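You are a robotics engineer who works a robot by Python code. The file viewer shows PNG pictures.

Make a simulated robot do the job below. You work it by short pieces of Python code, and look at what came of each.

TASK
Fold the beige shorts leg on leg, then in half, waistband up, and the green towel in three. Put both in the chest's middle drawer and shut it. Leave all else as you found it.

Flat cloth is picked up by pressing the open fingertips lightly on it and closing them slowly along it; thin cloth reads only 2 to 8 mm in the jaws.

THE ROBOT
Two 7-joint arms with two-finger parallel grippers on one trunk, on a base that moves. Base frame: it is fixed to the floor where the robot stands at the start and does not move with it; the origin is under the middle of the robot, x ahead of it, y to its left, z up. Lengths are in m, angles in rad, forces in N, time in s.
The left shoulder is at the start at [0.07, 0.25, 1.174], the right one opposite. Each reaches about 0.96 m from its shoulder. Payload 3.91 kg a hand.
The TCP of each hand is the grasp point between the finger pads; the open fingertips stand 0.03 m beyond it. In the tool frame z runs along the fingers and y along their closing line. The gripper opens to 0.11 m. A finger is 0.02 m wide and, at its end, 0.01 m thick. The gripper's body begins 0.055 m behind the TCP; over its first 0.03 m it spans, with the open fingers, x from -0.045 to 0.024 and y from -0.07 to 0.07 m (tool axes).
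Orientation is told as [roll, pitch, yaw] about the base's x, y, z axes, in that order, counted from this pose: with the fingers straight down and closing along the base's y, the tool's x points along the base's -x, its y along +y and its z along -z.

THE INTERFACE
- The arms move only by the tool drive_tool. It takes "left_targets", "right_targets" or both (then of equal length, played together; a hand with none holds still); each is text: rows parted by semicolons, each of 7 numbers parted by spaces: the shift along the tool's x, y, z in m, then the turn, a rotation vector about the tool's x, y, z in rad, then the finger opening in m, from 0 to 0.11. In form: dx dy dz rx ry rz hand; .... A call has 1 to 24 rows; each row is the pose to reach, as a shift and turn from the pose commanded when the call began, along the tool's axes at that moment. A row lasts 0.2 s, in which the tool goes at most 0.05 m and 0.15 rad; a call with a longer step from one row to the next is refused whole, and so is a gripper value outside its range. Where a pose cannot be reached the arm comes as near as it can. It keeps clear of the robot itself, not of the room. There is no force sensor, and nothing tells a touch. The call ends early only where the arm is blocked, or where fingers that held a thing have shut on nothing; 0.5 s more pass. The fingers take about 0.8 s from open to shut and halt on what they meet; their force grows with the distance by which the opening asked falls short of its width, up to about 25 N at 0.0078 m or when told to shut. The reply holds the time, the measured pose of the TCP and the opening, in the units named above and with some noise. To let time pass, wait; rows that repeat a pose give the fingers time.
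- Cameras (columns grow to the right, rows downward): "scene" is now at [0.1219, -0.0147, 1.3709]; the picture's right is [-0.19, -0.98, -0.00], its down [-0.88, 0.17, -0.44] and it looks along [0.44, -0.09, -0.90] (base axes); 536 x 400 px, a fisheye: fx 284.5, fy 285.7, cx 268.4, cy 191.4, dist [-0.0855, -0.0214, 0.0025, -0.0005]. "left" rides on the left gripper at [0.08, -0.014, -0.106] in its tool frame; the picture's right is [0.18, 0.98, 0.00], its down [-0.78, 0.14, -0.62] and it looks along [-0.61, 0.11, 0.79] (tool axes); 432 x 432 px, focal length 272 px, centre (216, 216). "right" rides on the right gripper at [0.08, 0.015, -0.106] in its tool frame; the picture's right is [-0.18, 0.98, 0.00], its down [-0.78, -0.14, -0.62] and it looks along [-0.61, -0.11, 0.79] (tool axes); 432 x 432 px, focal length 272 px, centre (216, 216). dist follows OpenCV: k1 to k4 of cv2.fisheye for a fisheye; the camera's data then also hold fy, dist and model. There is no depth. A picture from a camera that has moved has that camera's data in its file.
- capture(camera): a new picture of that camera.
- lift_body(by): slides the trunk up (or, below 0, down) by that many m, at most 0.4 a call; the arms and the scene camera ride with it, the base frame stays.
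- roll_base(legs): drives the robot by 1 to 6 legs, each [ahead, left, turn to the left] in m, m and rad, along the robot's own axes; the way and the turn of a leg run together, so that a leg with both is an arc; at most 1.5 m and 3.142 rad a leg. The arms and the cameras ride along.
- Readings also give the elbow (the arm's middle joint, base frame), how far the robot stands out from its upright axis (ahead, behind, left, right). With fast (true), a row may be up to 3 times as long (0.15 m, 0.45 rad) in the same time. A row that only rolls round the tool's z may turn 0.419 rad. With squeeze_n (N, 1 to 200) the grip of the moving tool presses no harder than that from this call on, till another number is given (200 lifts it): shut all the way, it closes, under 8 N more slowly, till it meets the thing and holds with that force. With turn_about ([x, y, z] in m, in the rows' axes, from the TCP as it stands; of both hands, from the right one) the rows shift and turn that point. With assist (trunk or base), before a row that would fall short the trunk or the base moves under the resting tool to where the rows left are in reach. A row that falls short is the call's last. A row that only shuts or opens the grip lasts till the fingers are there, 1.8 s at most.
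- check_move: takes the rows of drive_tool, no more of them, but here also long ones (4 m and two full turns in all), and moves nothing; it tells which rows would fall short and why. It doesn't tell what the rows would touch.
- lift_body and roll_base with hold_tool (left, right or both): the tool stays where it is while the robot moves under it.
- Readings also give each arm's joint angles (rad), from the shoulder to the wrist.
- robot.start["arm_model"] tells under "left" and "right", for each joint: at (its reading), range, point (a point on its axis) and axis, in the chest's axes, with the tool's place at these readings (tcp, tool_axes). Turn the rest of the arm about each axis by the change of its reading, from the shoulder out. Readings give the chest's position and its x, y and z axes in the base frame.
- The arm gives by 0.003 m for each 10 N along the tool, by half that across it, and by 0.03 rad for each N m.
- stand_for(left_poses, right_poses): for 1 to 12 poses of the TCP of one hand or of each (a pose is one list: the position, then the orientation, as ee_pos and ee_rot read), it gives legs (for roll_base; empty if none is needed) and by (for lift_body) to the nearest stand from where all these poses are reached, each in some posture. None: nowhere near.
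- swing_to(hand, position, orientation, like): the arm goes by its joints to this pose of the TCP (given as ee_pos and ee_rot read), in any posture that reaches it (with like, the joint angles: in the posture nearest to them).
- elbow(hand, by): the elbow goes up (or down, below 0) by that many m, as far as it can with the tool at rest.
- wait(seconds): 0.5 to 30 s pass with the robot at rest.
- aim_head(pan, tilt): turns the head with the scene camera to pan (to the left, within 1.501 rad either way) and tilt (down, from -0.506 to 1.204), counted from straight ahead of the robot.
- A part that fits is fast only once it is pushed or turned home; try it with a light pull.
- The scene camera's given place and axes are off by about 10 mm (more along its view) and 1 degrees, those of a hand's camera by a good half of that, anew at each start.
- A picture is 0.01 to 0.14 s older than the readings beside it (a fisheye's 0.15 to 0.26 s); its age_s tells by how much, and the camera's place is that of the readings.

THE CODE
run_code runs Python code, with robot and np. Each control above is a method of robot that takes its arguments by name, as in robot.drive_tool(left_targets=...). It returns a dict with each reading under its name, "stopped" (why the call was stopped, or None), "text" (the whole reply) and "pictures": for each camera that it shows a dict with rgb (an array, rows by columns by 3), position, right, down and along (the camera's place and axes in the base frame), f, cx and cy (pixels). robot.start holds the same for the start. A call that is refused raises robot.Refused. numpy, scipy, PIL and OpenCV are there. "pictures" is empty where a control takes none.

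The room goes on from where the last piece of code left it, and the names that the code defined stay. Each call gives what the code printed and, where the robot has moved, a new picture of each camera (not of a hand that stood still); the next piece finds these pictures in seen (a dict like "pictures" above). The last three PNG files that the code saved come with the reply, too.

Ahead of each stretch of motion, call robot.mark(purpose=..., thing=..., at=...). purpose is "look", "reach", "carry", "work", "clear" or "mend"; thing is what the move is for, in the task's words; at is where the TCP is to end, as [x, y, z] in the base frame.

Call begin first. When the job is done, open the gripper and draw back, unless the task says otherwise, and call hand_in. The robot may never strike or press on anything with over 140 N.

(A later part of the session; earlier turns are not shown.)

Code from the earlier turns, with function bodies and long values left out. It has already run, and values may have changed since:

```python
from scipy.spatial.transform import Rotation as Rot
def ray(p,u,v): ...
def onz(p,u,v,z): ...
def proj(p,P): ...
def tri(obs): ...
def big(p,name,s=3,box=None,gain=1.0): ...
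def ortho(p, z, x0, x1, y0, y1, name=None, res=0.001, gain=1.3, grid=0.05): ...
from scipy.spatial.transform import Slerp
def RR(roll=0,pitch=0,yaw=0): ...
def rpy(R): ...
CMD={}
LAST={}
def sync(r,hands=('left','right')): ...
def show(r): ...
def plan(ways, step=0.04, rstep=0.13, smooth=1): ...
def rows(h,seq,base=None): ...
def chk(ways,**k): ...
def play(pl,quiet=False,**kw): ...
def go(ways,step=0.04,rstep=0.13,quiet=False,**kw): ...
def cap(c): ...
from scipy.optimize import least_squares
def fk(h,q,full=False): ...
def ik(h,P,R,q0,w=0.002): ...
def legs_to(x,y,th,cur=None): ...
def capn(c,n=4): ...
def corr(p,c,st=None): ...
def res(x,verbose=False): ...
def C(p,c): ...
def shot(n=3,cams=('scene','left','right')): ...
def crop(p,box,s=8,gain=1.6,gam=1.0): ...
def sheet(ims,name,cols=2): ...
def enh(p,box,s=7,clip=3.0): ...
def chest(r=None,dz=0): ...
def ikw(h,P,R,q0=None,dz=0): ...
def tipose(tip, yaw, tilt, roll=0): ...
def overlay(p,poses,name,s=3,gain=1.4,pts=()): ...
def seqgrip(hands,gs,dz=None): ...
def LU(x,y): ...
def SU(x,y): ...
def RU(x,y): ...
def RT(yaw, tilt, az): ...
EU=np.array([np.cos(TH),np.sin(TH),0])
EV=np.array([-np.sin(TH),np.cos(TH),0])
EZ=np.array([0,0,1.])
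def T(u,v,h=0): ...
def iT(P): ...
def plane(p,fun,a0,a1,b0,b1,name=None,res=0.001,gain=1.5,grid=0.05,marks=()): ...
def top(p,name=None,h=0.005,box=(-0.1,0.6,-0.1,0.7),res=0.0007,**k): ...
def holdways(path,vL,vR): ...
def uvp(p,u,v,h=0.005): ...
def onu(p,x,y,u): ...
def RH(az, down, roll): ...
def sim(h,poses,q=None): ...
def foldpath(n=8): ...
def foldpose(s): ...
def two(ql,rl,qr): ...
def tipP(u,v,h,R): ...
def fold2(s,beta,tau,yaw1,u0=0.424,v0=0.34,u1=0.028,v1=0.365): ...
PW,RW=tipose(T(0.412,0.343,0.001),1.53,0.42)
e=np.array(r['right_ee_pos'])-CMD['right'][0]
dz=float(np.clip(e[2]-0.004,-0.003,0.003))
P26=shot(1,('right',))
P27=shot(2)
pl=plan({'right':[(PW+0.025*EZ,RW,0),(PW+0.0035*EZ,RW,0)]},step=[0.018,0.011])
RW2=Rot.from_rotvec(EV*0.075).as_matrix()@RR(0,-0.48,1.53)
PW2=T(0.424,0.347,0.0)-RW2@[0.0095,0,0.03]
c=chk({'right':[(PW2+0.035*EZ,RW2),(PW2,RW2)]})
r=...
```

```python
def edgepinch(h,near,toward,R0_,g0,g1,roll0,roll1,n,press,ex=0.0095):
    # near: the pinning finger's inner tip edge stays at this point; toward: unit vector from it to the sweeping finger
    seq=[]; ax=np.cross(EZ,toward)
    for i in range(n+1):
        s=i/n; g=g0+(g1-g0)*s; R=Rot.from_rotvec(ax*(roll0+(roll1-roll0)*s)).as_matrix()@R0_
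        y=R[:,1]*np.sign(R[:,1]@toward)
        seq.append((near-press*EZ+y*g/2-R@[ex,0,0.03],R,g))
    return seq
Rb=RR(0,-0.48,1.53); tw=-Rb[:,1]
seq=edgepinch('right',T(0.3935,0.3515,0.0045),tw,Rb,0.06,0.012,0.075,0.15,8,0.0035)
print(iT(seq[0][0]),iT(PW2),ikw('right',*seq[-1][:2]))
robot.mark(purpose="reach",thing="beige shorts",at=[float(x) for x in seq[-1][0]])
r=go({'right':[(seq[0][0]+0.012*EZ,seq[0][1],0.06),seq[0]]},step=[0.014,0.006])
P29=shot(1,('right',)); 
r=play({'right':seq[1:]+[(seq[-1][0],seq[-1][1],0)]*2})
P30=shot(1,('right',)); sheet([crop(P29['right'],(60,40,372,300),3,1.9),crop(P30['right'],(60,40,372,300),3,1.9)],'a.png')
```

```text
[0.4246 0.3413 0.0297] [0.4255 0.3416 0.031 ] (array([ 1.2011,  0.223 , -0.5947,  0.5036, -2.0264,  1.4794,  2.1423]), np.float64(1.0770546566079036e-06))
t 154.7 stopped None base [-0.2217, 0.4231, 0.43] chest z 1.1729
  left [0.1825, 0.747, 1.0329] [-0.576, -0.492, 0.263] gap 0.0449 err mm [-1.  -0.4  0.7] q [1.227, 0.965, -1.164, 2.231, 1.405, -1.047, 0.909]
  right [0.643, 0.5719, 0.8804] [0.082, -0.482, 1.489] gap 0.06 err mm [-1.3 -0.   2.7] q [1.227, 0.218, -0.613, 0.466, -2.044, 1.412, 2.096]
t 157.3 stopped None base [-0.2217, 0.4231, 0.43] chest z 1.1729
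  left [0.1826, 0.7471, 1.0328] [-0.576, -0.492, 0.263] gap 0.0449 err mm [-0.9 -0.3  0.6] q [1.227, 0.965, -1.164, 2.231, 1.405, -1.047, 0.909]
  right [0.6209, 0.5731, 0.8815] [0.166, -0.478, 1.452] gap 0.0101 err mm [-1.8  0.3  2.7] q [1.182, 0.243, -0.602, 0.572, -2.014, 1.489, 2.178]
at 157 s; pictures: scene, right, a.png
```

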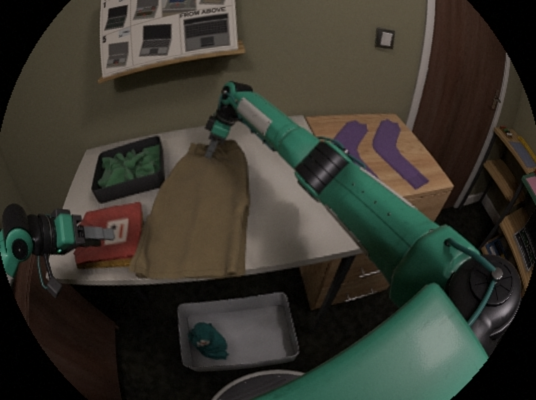

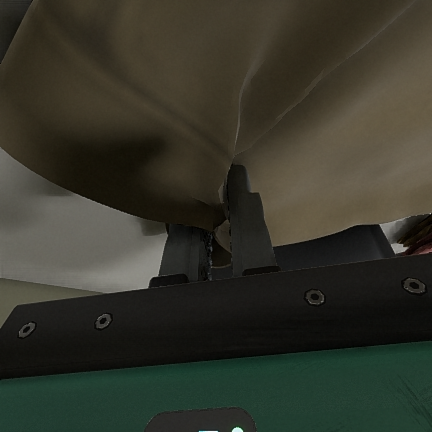

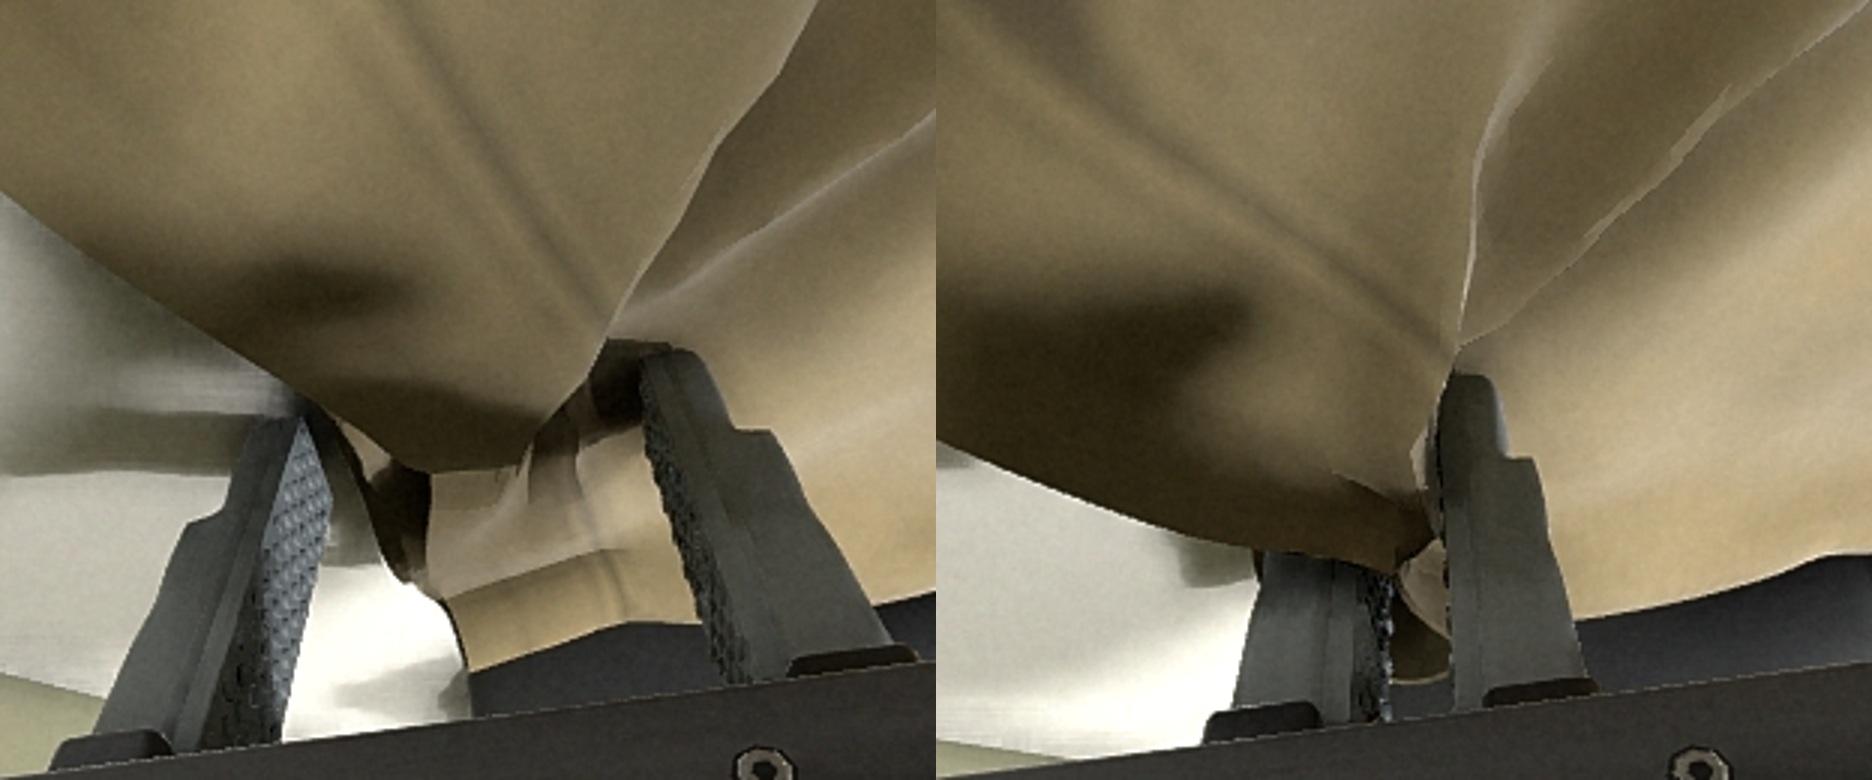

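```python
def fold2(s,u0=0.398,v0=0.351,u1=0.04,v1=0.372):
    a=np.pi*s; sn=max(0,np.sin(a)); c=(u0+u1)/2; rad=(u0-u1)/2
    q=np.array([c+rad*np.cos(a),v0+(v1-v0)*s,0.004+0.15*sn**0.85+0.03*s])
    R=Rot.from_rotvec(EV*(0.15-0.7*s)).as_matrix()@RR(0,-0.48+0.1*s,1.53+0.2*s)
    return T(*q)-R@[0.0095,0,0.03],R
F2=[fold2(s) for s in(0.05,0.12,0.2,0.3,0.4,0.5,0.6,0.7,0.8,0.88,0.95,1.0)]
robot.mark(purpose="work",thing="beige shorts",at=[float(x) for x in F2[-1][0]])
c=chk({'right':F2},step=0.025)
if 'short' not in c['text']:
    r=go({'right':F2[:5]},step=0.022)
    P31=shot(2); sheet([crop(P31['left'],(0,0,432,300),2,1.2),crop(P31['right'],(0,0,432,300),2,1.5)],'b.png'); crop(P31['scene'],(100,60,300,290),5,1.9).save('a.png')
```

```text
22 rows: every row is in reach
t 160.7 stopped None base [-0.2217, 0.4231, 0.43] chest z 1.1721
  left [0.1829, 0.7467, 1.0327] [-0.576, -0.492, 0.263] gap 0.0449 err mm [-0.6 -0.7  0.5] q [1.229, 0.963, -1.162, 2.231, 1.408, -1.049, 0.909]
  right [0.4877, 0.5696, 1.0407] [-0.146, -0.445, 1.67] gap 0.0093 err mm [-1.4  0.8  2.1] q [1.059, 0.443, -0.606, 1.536, -2.068, 1.733, 2.644]
at 161 s; pictures: scene, right, b.png, a.png
```

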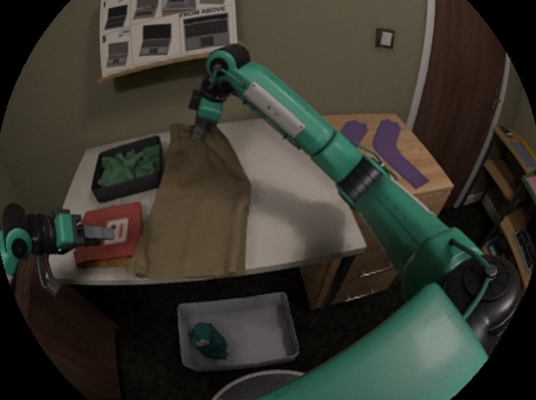

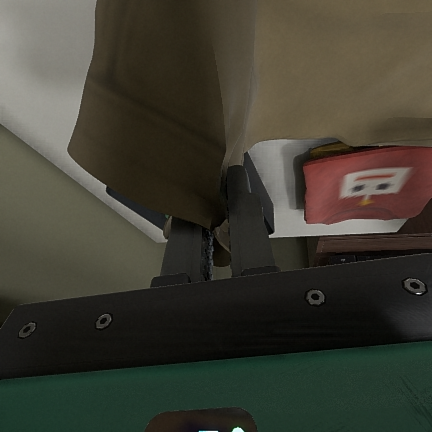

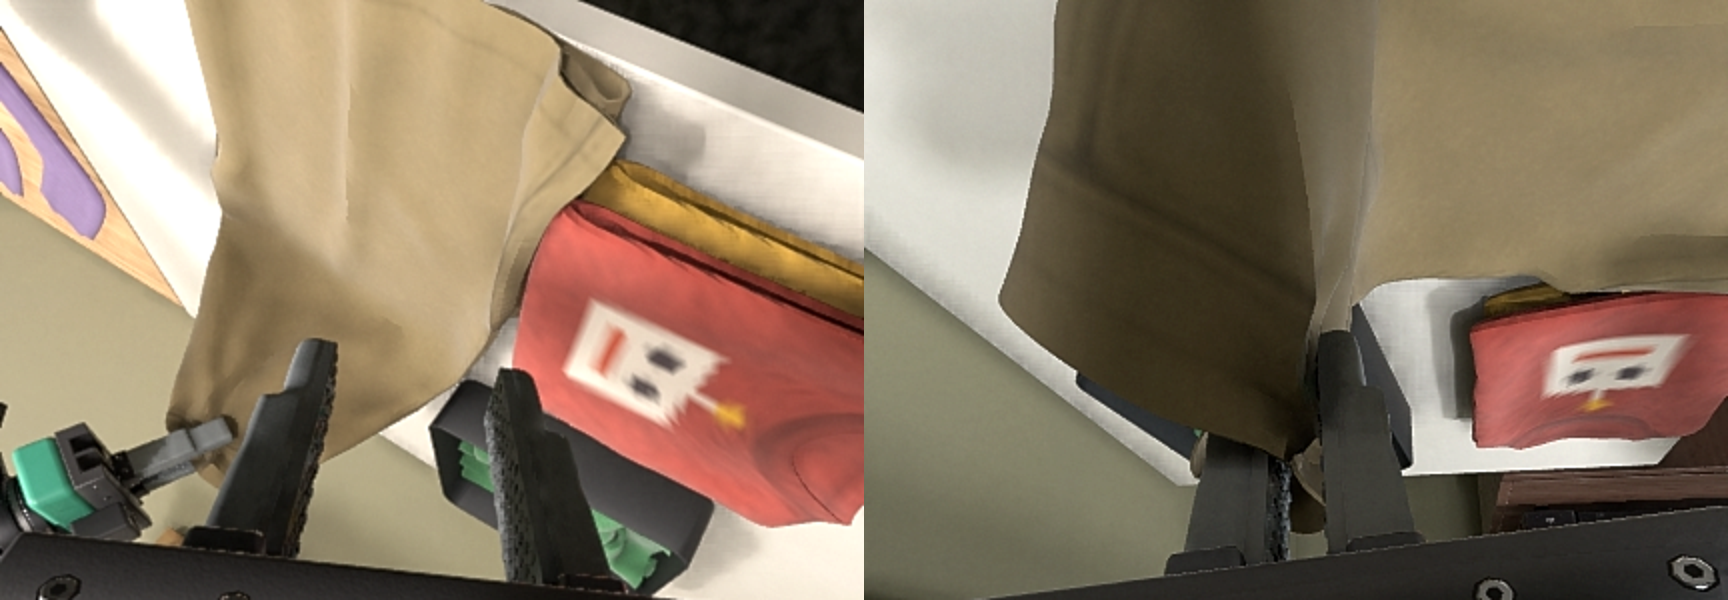

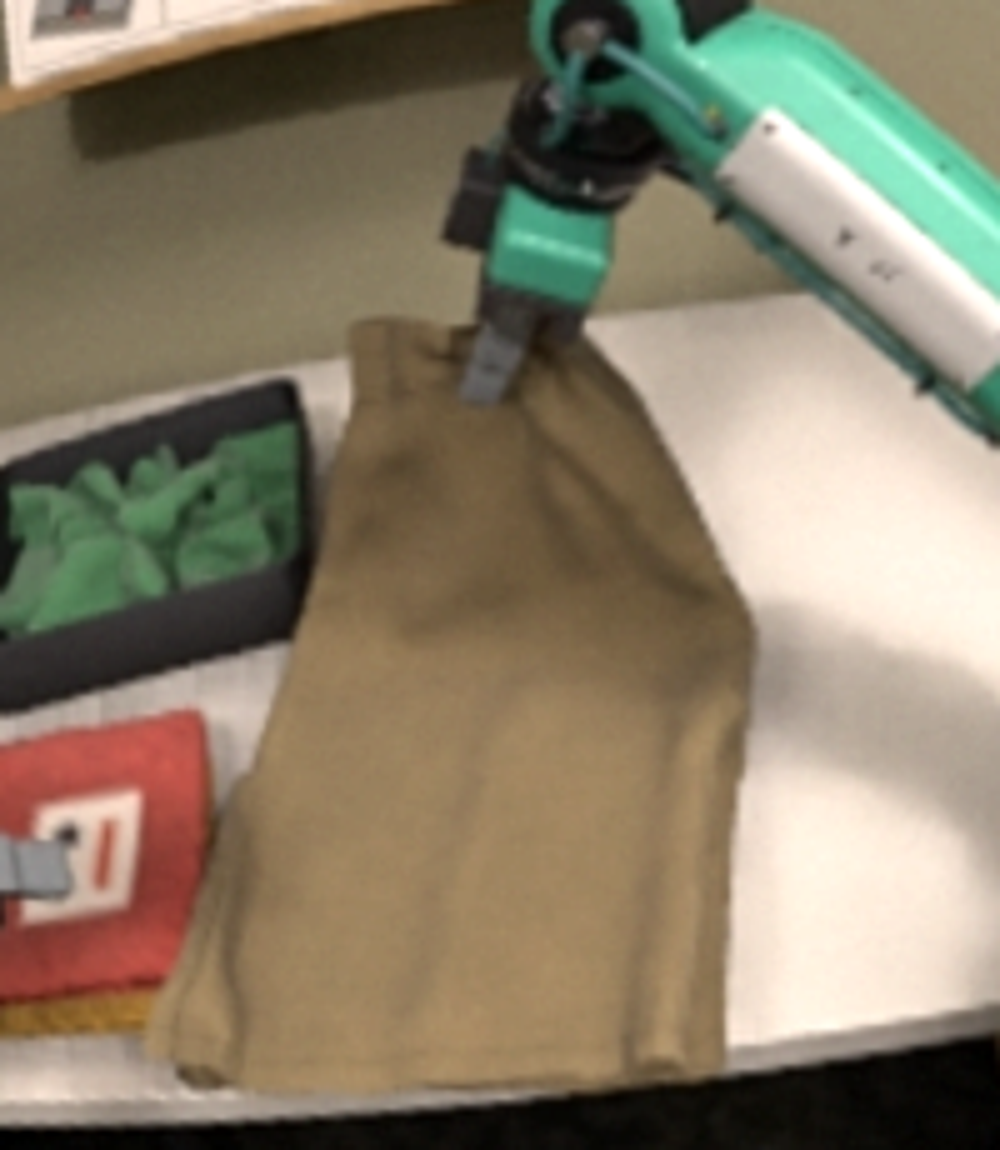

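```python
r=go({'right':F2[5:]},step=0.022)
P32=shot(2); sheet([crop(P32['left'],(0,0,432,300),2,1.2),crop(P32['right'],(0,0,432,300),2,1.5)],'b.png'); crop(P32['scene'],(100,120,300,310),5,1.9).save('a.png')
```

```text
!! clock: 165.1
left_ee_pos: [0.1829, 0.747, 1.0334]
left_ee_rot: [-0.576, -0.492, 0.263]
left_finger_gap: 0.0449
left_joint angles: [1.23, 0.962, -1.162, 2.227, 1.41, -1.051, 0.909]
left_elbow: [-0.1909, 1.0649, 1.098]
right_ee_pos: [0.2484, 0.5562, 0.9467]
right_ee_rot: [-0.553, -0.316, 1.91]
right_finger_gap: 0.009
right_joint angles: [0.759, 0.538, -0.951, 2.332, -2.587, 1.735, 3.012]
right_elbow: [0.252, 0.1591, 0.9249]
right joints allow a turn about the tool's z of: [0.349, -6.283]
trunk travel left (down, up): [-0.607, 0.333]
robot x, y, heading: [-0.2217, 0.423, 0.43]
stands out: [0.54, 0.29, 0.65, 0.52]
chest position: [-0.2222, 0.4252, 1.1716]
chest axes: [[0.9064, 0.4225, -0.0033], [-0.4225, 0.9064, -0.0008], [0.0027, 0.0021, 1.0]]
head pan, tilt: [-0.499, 0.799]
stopped in row 15 (right hand): the arm was blocked; the commanded pose is now the measured one
t 165.1 stopped stopped in row 15 (right hand): the arm was blocked; the commanded pose is now the measured one base [-0.2217, 0.423, 0.43] chest z 1.1716
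  left [0.1829, 0.747, 1.0334] [-0.576, -0.492, 0.263] gap 0.0449 err mm [-0.6 -0.4  1.2] q [1.23, 0.962, -1.162, 2.227, 1.41, -1.051, 0.909]
  right [0.2484, 0.5562, 0.9467] [-0.553, -0.316, 1.91] gap 0.009 err mm [ 5.6  0.  37.9] q [0.759, 0.538, -0.951, 2.332, -2.587, 1.735, 3.012]
Traceback (most recent call last):
  File "code59", line 2, in <module>
    r=go({'right':F2[5:]},step=0.022)
  File "code5", line 60, in go
    def go(ways,step=0.04,rstep=0.13,quiet=False,**kw): return play(plan(ways,step,rstep),quiet,**kw)
                                                               ~~~~^^^^^^^^^^^^^^^^^^^^^^^^^^^^^^^^^^
  File "code5", line 57, in play
    print('!!',r['text']); show(r); sync(r,tuple(pl)); raise RuntimeError('move stopped')
                                                       ^^^^^^^^^^^^^^^^^^^^^^^^^^^^^^^^^^
RuntimeError: move stopped
at 165 s; pictures: scene, right
```

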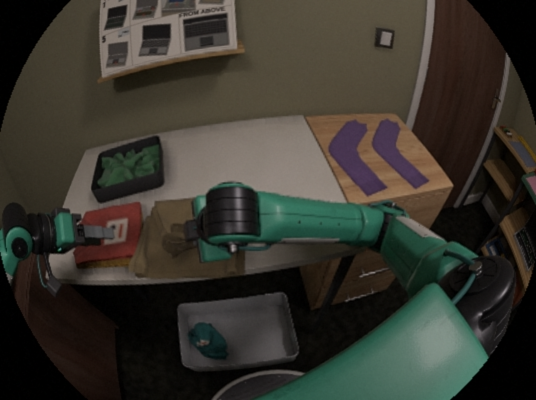

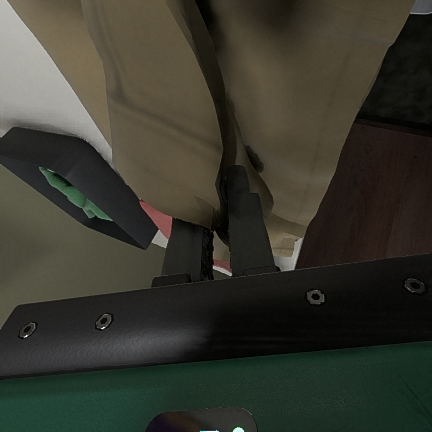

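```python
P32=shot(2); sheet([crop(P32['left'],(0,0,432,300),2,1.2),crop(P32['right'],(0,0,432,300),2,1.5)],'b.png')
def ike(h,P,R,ez,q0=None):
    c,A=chest(); q0=np.array(LAST[h+'_joint angles']) if q0 is None else q0
    def f(q):
        p,r_,pts=fk(h,q,True); return np.r_[A@p+c-P,0.3*Rot.from_matrix(A@r_@R.T).as_rotvec(),(A@pts[3]+c)[2]-ez]
    s=least_squares(f,q0); return np.round(s.x,2),round(np.linalg.norm(s.fun),4)
print(iT(CMD['right'][0]+CMD['right'][1][:,2]*0.03),iT(LAST['right_elbow']))
for ez in(0.925,0.98,1.03,1.1): print(ez,ike('right',CMD['right'][0],CMD['right'][1],ez))
for yaw in(1.75,2.0,2.2):
  for beta in (0.3,0.55):
    R=Rot.from_rotvec(-EV*beta).as_matrix()@RR(0,-0.38,yaw); P=T(0.04,0.372,0.036)-R@[0.0095,0,0.03]
    print(yaw,beta,ike('right',P,R,1.02))
```

```text
[0.0428 0.3804 0.0744] [-0.0107 -0.026   0.0769]
0.925 (array([ 0.76,  0.54, -0.95,  2.32, -2.58,  1.73,  3.01]), np.float64(0.0))
0.98 (array([ 0.93,  0.63, -1.14,  2.32, -2.51,  1.62,  3.16]), np.float64(0.0))
1.03 (array([ 1.1 ,  0.67, -1.31,  2.32, -2.45,  1.53,  3.28]), np.float64(0.0))
1.1 (array([ 1.34,  0.7 , -1.57,  2.32, -2.4 ,  1.4 ,  3.43]), np.float64(0.0))
1.75 0.3 (array([ 1.06,  0.69, -1.27,  2.22, -2.24,  1.43,  3.2 ]), np.float64(0.0))
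1.75 0.55 (array([ 1.07,  0.67, -1.4 ,  2.31, -2.56,  1.48,  3.28]), np.float64(0.0))
2.0 0.3 (array([ 1.06,  0.69, -1.24,  2.18, -2.12,  1.44,  2.91]), np.float64(0.0))
2.0 0.55 (array([ 1.07,  0.67, -1.36,  2.28, -2.43,  1.48,  2.99]), np.float64(0.0))
2.2 0.3 (array([ 1.06,  0.67, -1.22,  2.14, -2.04,  1.47,  2.68]), np.float64(0.0))
2.2 0.55 (array([ 1.07,  0.66, -1.32,  2.25, -2.34,  1.51,  2.77]), np.float64(0.0))
at 165 s; pictures: b.png
```

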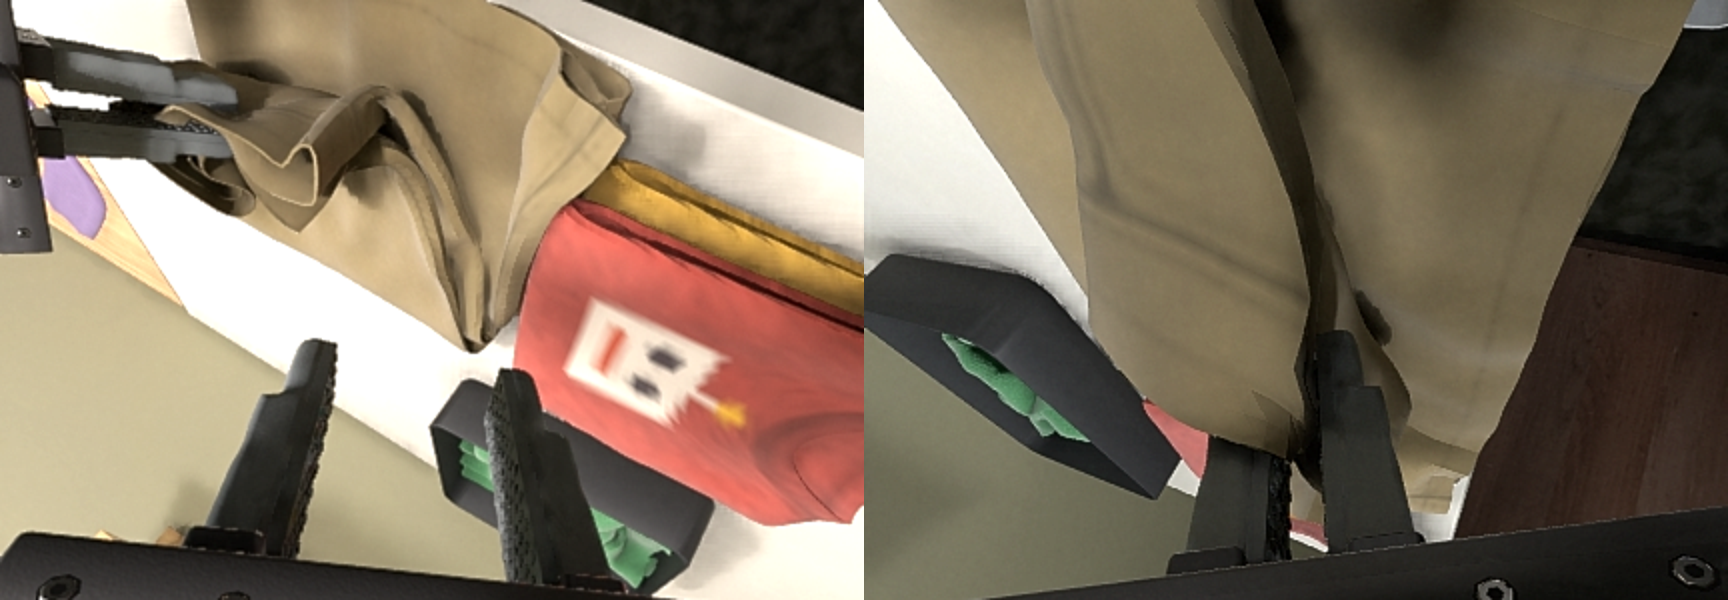

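```python
def ikb(h,P,R,ez,base,cz=1.173,q0=None):
    c=np.array([base[0],base[1],cz]); A=Rot.from_rotvec([0,0,base[2]]).as_matrix(); q0=np.array(LAST[h+'_joint angles']) if q0 is None else q0
    def f(q):
        p,r_,pts=fk(h,q,True); return np.r_[A@p+c-P,0.3*Rot.from_matrix(A@r_@R.T).as_rotvec(),(A@pts[3]+c)[2]-ez]
    s=least_squares(f,q0); el=A@fk(h,s.x,True)[2][3]+c; return np.round(s.x,2),round(np.linalg.norm(s.fun),4),np.round(iT(el),2)
for hd in(0.43,0.1,-0.15):
  print('heading',hd,ikb('right',CMD['right'][0],CMD['right'][1],0.95,(-0.2217,0.423,hd)))
  for yaw,tau in((1.75,0.38),(1.9,0.55)):
   for beta in (0.6,1.1):
    R=Rot.from_rotvec(-EV*beta).as_matrix()@RR(0,-tau,yaw); P=T(0.04,0.372,0.036)-R@[0.0095,0,0.03]
    print('  ',yaw,tau,beta,ikb('right',P,R,0.98,(-0.2217,0.423,hd)))
```

```text
heading 0.43 (array([ 0.83,  0.57, -1.04,  2.31, -2.55,  1.68,  3.08]), np.float64(0.0), array([ 0.  , -0.04,  0.1 ]))
   1.75 0.38 0.6 (array([ 0.93,  0.63, -1.29,  2.31, -2.66,  1.56,  3.18]), np.float64(0.0), array([ 0.02, -0.05,  0.13]))
   1.75 0.38 1.1 (array([ 0.98,  0.59, -1.67,  2.33, -3.33,  1.66,  3.27]), np.float64(0.0), array([ 0.02, -0.03,  0.13]))
   1.9 0.55 0.6 (array([ 0.87,  0.73, -1.21,  2.32, -2.55,  1.32,  2.94]), np.float64(0.0), array([-0.  , -0.09,  0.13]))
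   1.9 0.55 1.1 (array([ 0.91,  0.71, -1.55,  2.37, -3.26,  1.4 ,  3.05]), np.float64(0.0), array([ 0.  , -0.08,  0.13]))
heading 0.1 (array([ 0.94,  0.24, -1.18,  2.07, -2.52,  1.59,  2.91]), np.float64(0.0), array([-0.07, -0.04,  0.1 ]))
   1.75 0.38 0.6 (array([ 1.04,  0.29, -1.4 ,  2.08, -2.6 ,  1.45,  3.03]), np.float64(0.0), array([-0.05, -0.06,  0.13]))
   1.75 0.38 1.1 (array([ 1.05,  0.29, -1.71,  2.14, -3.24,  1.47,  3.17]), np.float64(0.0), array([-0.05, -0.06,  0.13]))
   1.9 0.55 0.6 (array([ 1.02,  0.38, -1.36,  2.08, -2.45,  1.25,  2.79]), np.float64(0.0), array([-0.06, -0.09,  0.13]))
   1.9 0.55 1.1 (array([ 1.03,  0.39, -1.63,  2.17, -3.13,  1.23,  2.95]), np.float64(0.0), array([-0.07, -0.1 ,  0.13]))
heading -0.15 (array([ 0.96, -0.01, -1.25,  1.89, -2.5 ,  1.52,  2.76]), np.float64(0.0), array([-0.13, -0.03,  0.1 ]))
   1.75 0.38 0.6 (array([ 1.06,  0.05, -1.45,  1.91, -2.55,  1.36,  2.88]), np.float64(0.0), array([-0.11, -0.06,  0.13]))
   1.75 0.38 1.1 (array([ 1.07,  0.08, -1.73,  2.  , -3.18,  1.31,  3.09]), np.float64(0.0), array([-0.12, -0.07,  0.13]))
   1.9 0.55 0.6 (array([ 1.05,  0.12, -1.41,  1.9 , -2.37,  1.19,  2.63]), np.float64(0.0), array([-0.12, -0.09,  0.13]))
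   1.9 0.55 1.1 (array([ 1.06,  0.16, -1.66,  2.01, -3.04,  1.09,  2.85]), np.float64(0.0), array([-0.13, -0.1 ,  0.13]))
at 165 s; pictures: none, as the robot has not moved
```

```python
robot.mark(purpose="mend",thing="beige shorts",at=[float(x) for x in CMD['right'][0]])
r=go({'right':[(CMD['right'][0],CMD['right'][1]@Rot.from_rotvec([0,0,-0.36]).as_matrix())]})
r=robot.elbow(hand='right',by=0.10); sync(r,('right',)); show(r); print(iT(r['right_elbow']))
P33=shot(2); sheet([crop(P33['left'],(0,0,432,300),2,1.2),crop(P33['right'],(0,0,432,300),2,1.5)],'b.png'); print(CMD['right'][1])
```

```text
t 166.4 stopped None base [-0.2217, 0.4231, 0.43] chest z 1.1718
  left [0.1829, 0.7468, 1.0335] [-0.576, -0.492, 0.263] gap 0.0449 err mm [-0.6 -0.6  1.3] q [1.23, 0.963, -1.162, 2.227, 1.41, -1.051, 0.909]
  right [0.2483, 0.5561, 0.9464] [-0.62, -0.114, 2.211] gap 0.0087 err mm [-0.1 -0.1 -0.3] q [0.838, 0.578, -1.037, 2.332, -2.553, 1.693, 2.73]
t 167.6 stopped None base [-0.2217, 0.4231, 0.43] chest z 1.1711
  left [0.183, 0.7467, 1.0333] [-0.576, -0.492, 0.263] gap 0.0449 err mm [-0.5 -0.7  1.1] q [1.232, 0.963, -1.162, 2.229, 1.41, -1.052, 0.909]
  right [0.249, 0.5553, 0.9461] [-0.618, -0.113, 2.218] gap 0.0087 err mm [0. 0. 0.] q [1.143, 0.681, -1.356, 2.332, -2.442, 1.517, 2.948]
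[ 0.0464 -0.0545  0.1931]
[[ 0.5991 -0.6896  0.4068]
 [-0.7927 -0.4393  0.4227]
 [-0.1128 -0.5757 -0.8098]]
at 168 s; pictures: scene, right, b.png
```

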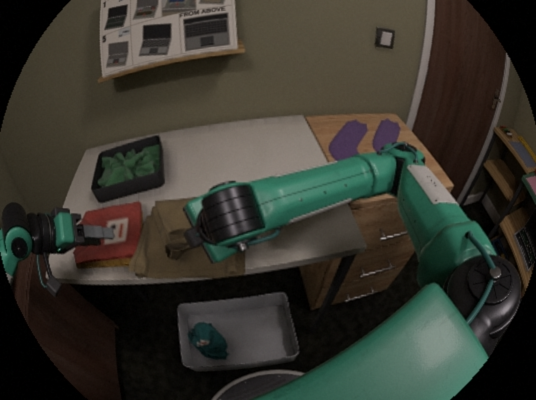

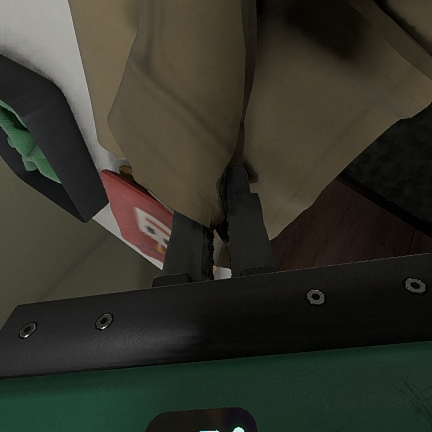

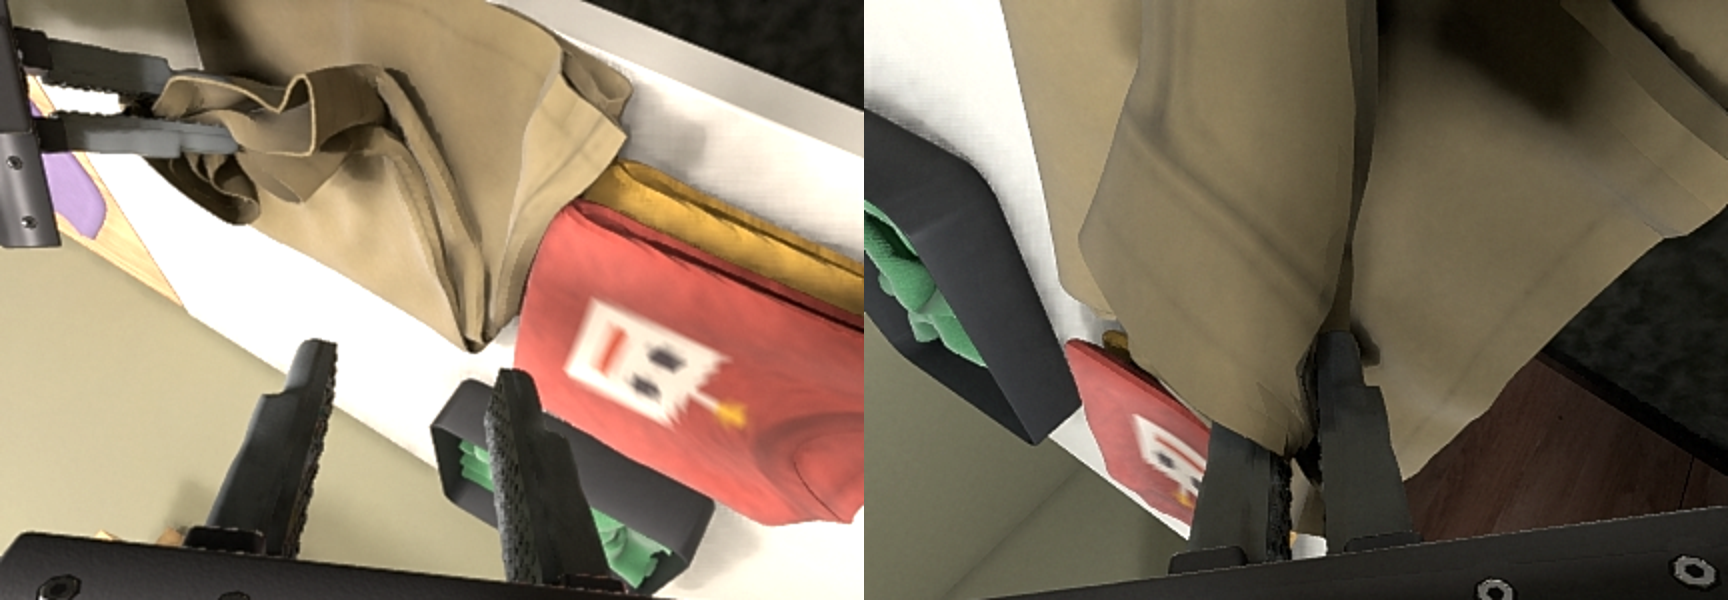

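```python
Rc=CMD['right'][1]
R1=Rot.from_rotvec(EU*0.12).as_matrix()@Rc@Rot.from_rotvec([0,0,-0.03]).as_matrix()
R2=Rot.from_rotvec(-EV*0.1).as_matrix()@R1@Rot.from_rotvec([0,0,-0.08]).as_matrix()
print(R1[:,2])
steps=[((0.041,0.378,0.056),Rc,0),((0.038,0.376,0.038),R1,0),((0.036,0.376,0.034),R1,0.016),((0.03,0.376,0.03),R1,0.028),((0.016,0.376,0.027),R1,0.032),((0.0,0.376,0.025),R2,0.034),((-0.018,0.376,0.024),R2,0.036),((-0.04,0.374,0.028),R2,0.04),((-0.055,0.36,0.06),R2,0.045),((-0.05,0.34,0.10),R2,0.05)]
seq=[(tipP(*q,R),R,g) for q,R,g in steps]
for P,R,g in seq: print(ike('right',P,R,1.0))
c=robot.check_move(right_targets=rows('right',seq)); print(c['text'])
```

```text
[ 0.3965  0.5164 -0.7591]
(array([ 1.  ,  0.67, -1.26,  2.32, -2.52,  1.54,  2.87]), np.float64(0.0))
(array([ 0.96,  0.75, -1.32,  2.34, -2.62,  1.36,  2.91]), np.float64(0.0))
(array([ 0.96,  0.75, -1.34,  2.34, -2.63,  1.35,  2.92]), np.float64(0.0))
(array([ 0.96,  0.74, -1.36,  2.35, -2.65,  1.36,  2.94]), np.float64(0.0))
(array([ 0.97,  0.73, -1.4 ,  2.37, -2.68,  1.37,  2.98]), np.float64(0.0))
(array([ 0.99,  0.71, -1.52,  2.42, -2.85,  1.44,  2.97]), np.float64(0.0))
(array([ 1.01,  0.68, -1.57,  2.45, -2.88,  1.48,  3.02]), np.float64(0.0))
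(array([ 1.03,  0.65, -1.61,  2.49, -2.9 ,  1.54,  3.07]), np.float64(0.0))
(array([ 1.02,  0.65, -1.54,  2.58, -2.84,  1.64,  3.05]), np.float64(0.0))
(array([ 0.99,  0.69, -1.35,  2.66, -2.71,  1.71,  2.97]), np.float64(0.0))
right hand would fall short: row 8, 9, 10 (row 8: joint 5, 7 at its end (1 is at the shoulder); short by 0.023 m and 0.017 rad; the last pose is in reach with the trunk moved by 0.15 m; with assist the robot looks for a place from which the rows are in reach)
at 168 s; pictures: scene
```

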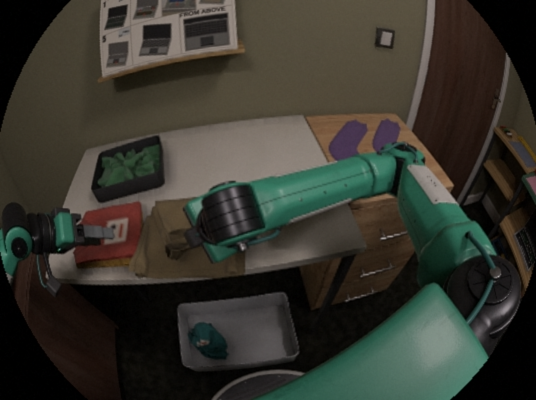

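```python
def Rk(k): return Rot.from_rotvec(EV*0.42*k).as_matrix()@R1@Rot.from_rotvec([0,0,-0.06*k]).as_matrix()
steps=[((0.041,0.378,0.056),Rc,0),((0.038,0.376,0.038),R1,0),((0.036,0.376,0.034),R1,0.016),((0.03,0.376,0.03),Rk(0.1),0.028),((0.016,0.376,0.027),Rk(0.3),0.032),((0.0,0.376,0.025),Rk(0.55),0.034),((-0.018,0.376,0.024),Rk(0.8),0.036),((-0.038,0.376,0.028),Rk(1),0.04),((-0.045,0.378,0.06),Rk(1.1),0.045),((-0.02,0.385,0.10),Rk(1.1),0.05),((0.02,0.385,0.115),Rk(1.1),0.055)]
seq=[(tipP(*q,R),R,g) for q,R,g in steps]
for P,R,g in seq: print(ike('right',P,R,1.02))
c=robot.check_move(right_targets=rows('right',seq)); print(c['text'])
if 'short' not in c['text']:
    robot.mark(purpose="work",thing="beige shorts",at=[float(x) for x in seq[7][0]])
    r=play({'right':seq}); print(iT(r['right_elbow']))
    P34=shot(2); sheet([crop(P34['left'],(0,0,432,300),2,1.2),crop(P34['right'],(0,0,432,300),2,1.5)],'b.png'); crop(P34['scene'],(100,120,300,310),5,1.9).save('a.png')
```

```text
(array([ 1.07,  0.68, -1.34,  2.32, -2.5 ,  1.51,  2.92]), np.float64(0.0))
(array([ 1.04,  0.76, -1.4 ,  2.34, -2.61,  1.33,  2.96]), np.float64(0.0))
(array([ 1.04,  0.76, -1.42,  2.34, -2.62,  1.32,  2.98]), np.float64(0.0))
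(array([ 1.04,  0.76, -1.42,  2.34, -2.58,  1.31,  2.98]), np.float64(0.0))
(array([ 1.04,  0.76, -1.4 ,  2.34, -2.5 ,  1.31,  2.98]), np.float64(0.0))
(array([ 1.04,  0.76, -1.38,  2.34, -2.39,  1.3 ,  2.97]), np.float64(0.0))
(array([ 1.03,  0.76, -1.37,  2.34, -2.28,  1.28,  2.97]), np.float64(0.0))
(array([ 1.04,  0.75, -1.35,  2.35, -2.2 ,  1.28,  2.99]), np.float64(0.0))
(array([ 1.04,  0.73, -1.25,  2.37, -2.09,  1.36,  2.99]), np.float64(0.0))
(array([ 1.05,  0.69, -1.1 ,  2.32, -1.98,  1.46,  2.93]), np.float64(0.0))
(array([ 1.04,  0.69, -1.02,  2.23, -1.92,  1.48,  2.81]), np.float64(0.0))
every row is in reach
t 170.6 stopped None base [-0.2217, 0.4231, 0.43] chest z 1.172
  left [0.1826, 0.7466, 1.0335] [-0.576, -0.492, 0.263] gap 0.0449 err mm [-0.9 -0.8  1.3] q [1.23, 0.963, -1.162, 2.229, 1.408, -1.051, 0.909]
  right [0.2372, 0.5569, 0.99] [-0.293, -0.41, 2.187] gap 0.0554 err mm [0.2 0.2 0.6] q [1.019, 0.674, -0.99, 2.238, -1.934, 1.508, 2.817]
[ 0.0318 -0.06    0.1641]
at 171 s; pictures: scene, right, b.png, a.png
```

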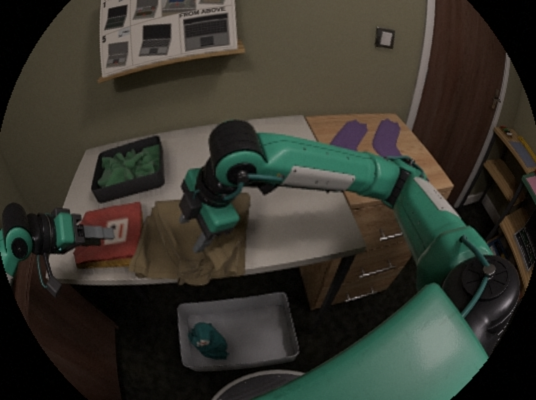

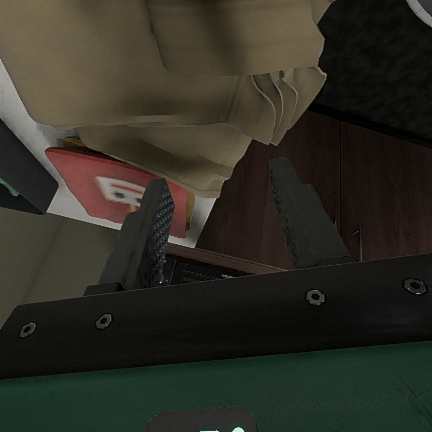

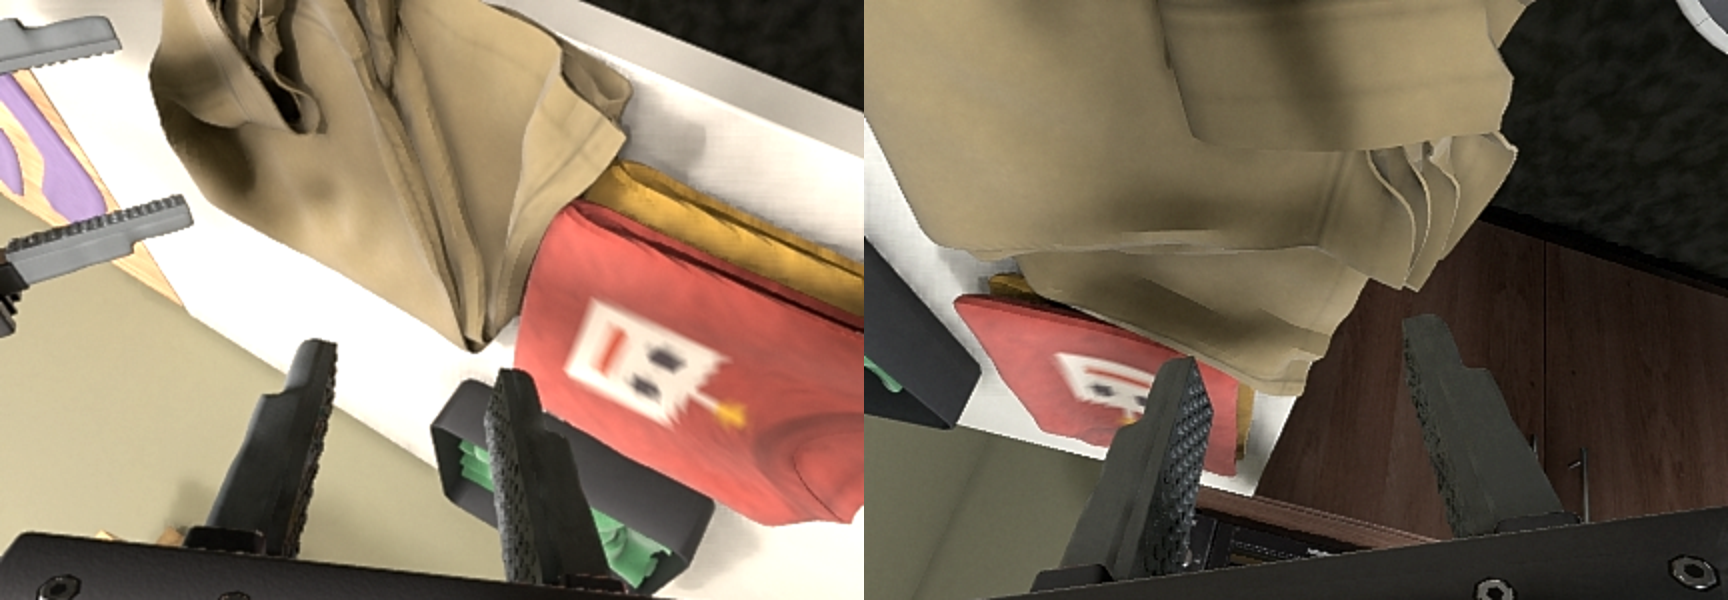

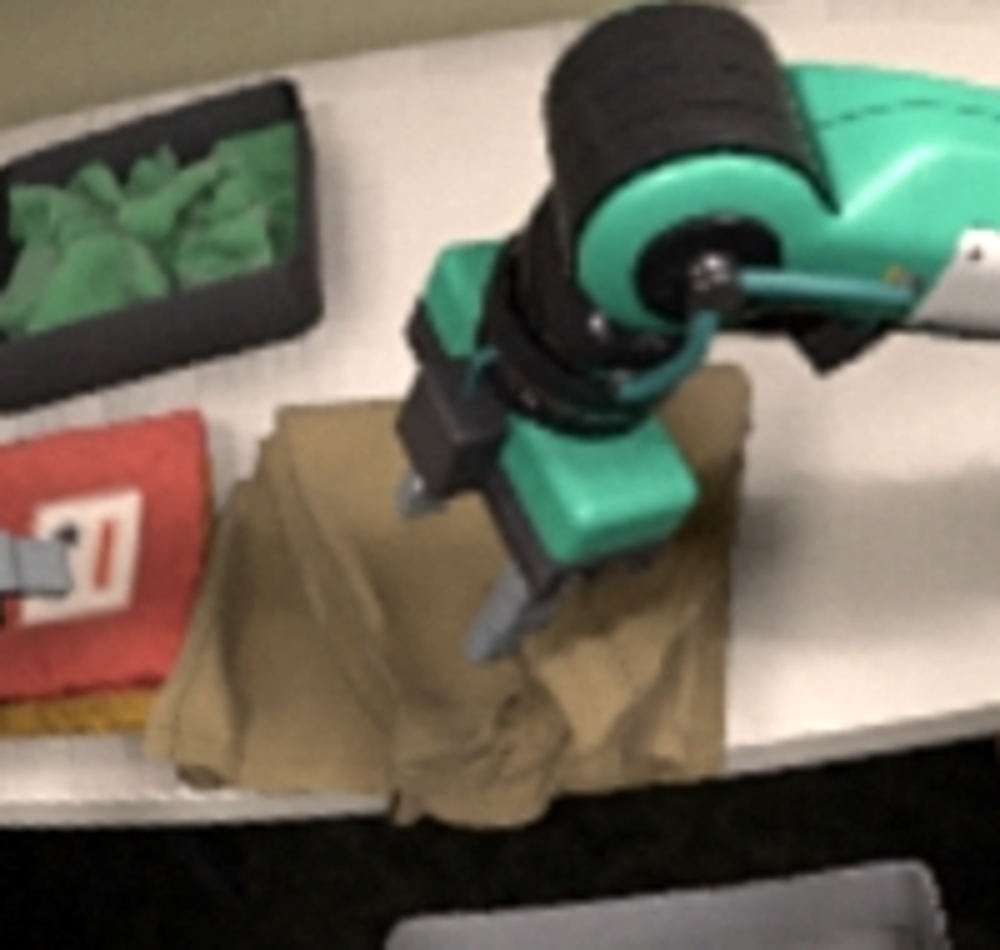

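```python
Rv=RR(0,-0.1,2.55)
robot.mark(purpose="mend",thing="beige shorts",at=[float(x) for x in tipP(0.12,0.33,0.13,Rv)])
w={'right':[(tipP(0.13,0.33,0.13,Rv),Rv,0.06)]}
c=chk(w); r=go(w); print(iT(r['right_elbow']))
P35=shot(3); big(P35['right'],'r.png',3,gain=1.7); top(P35['scene'],'a.png',box=(-0.08,0.3,0.18,0.62),res=0.0005,gain=1.9); enh(P35['left'],(50,0,330,200),4).save('l.png')
```

```text
5 rows: every row is in reach
t 172.1 stopped None base [-0.2217, 0.4231, 0.43] chest z 1.1709
  left [0.1829, 0.7467, 1.033] [-0.574, -0.492, 0.263] gap 0.0449 err mm [-0.6 -0.7  0.8] q [1.232, 0.963, -1.162, 2.229, 1.41, -1.052, 0.909]
  right [0.355, 0.526, 1.008] [0.0, -0.103, 2.55] gap 0.0583 err mm [-0.3 -0.7  0.1] q [1.314, 0.641, -1.155, 1.794, -1.634, 1.808, 2.14]
[ 0.0678 -0.0348  0.247 ]
at 172 s; pictures: scene, right, r.png, a.png, l.png
```

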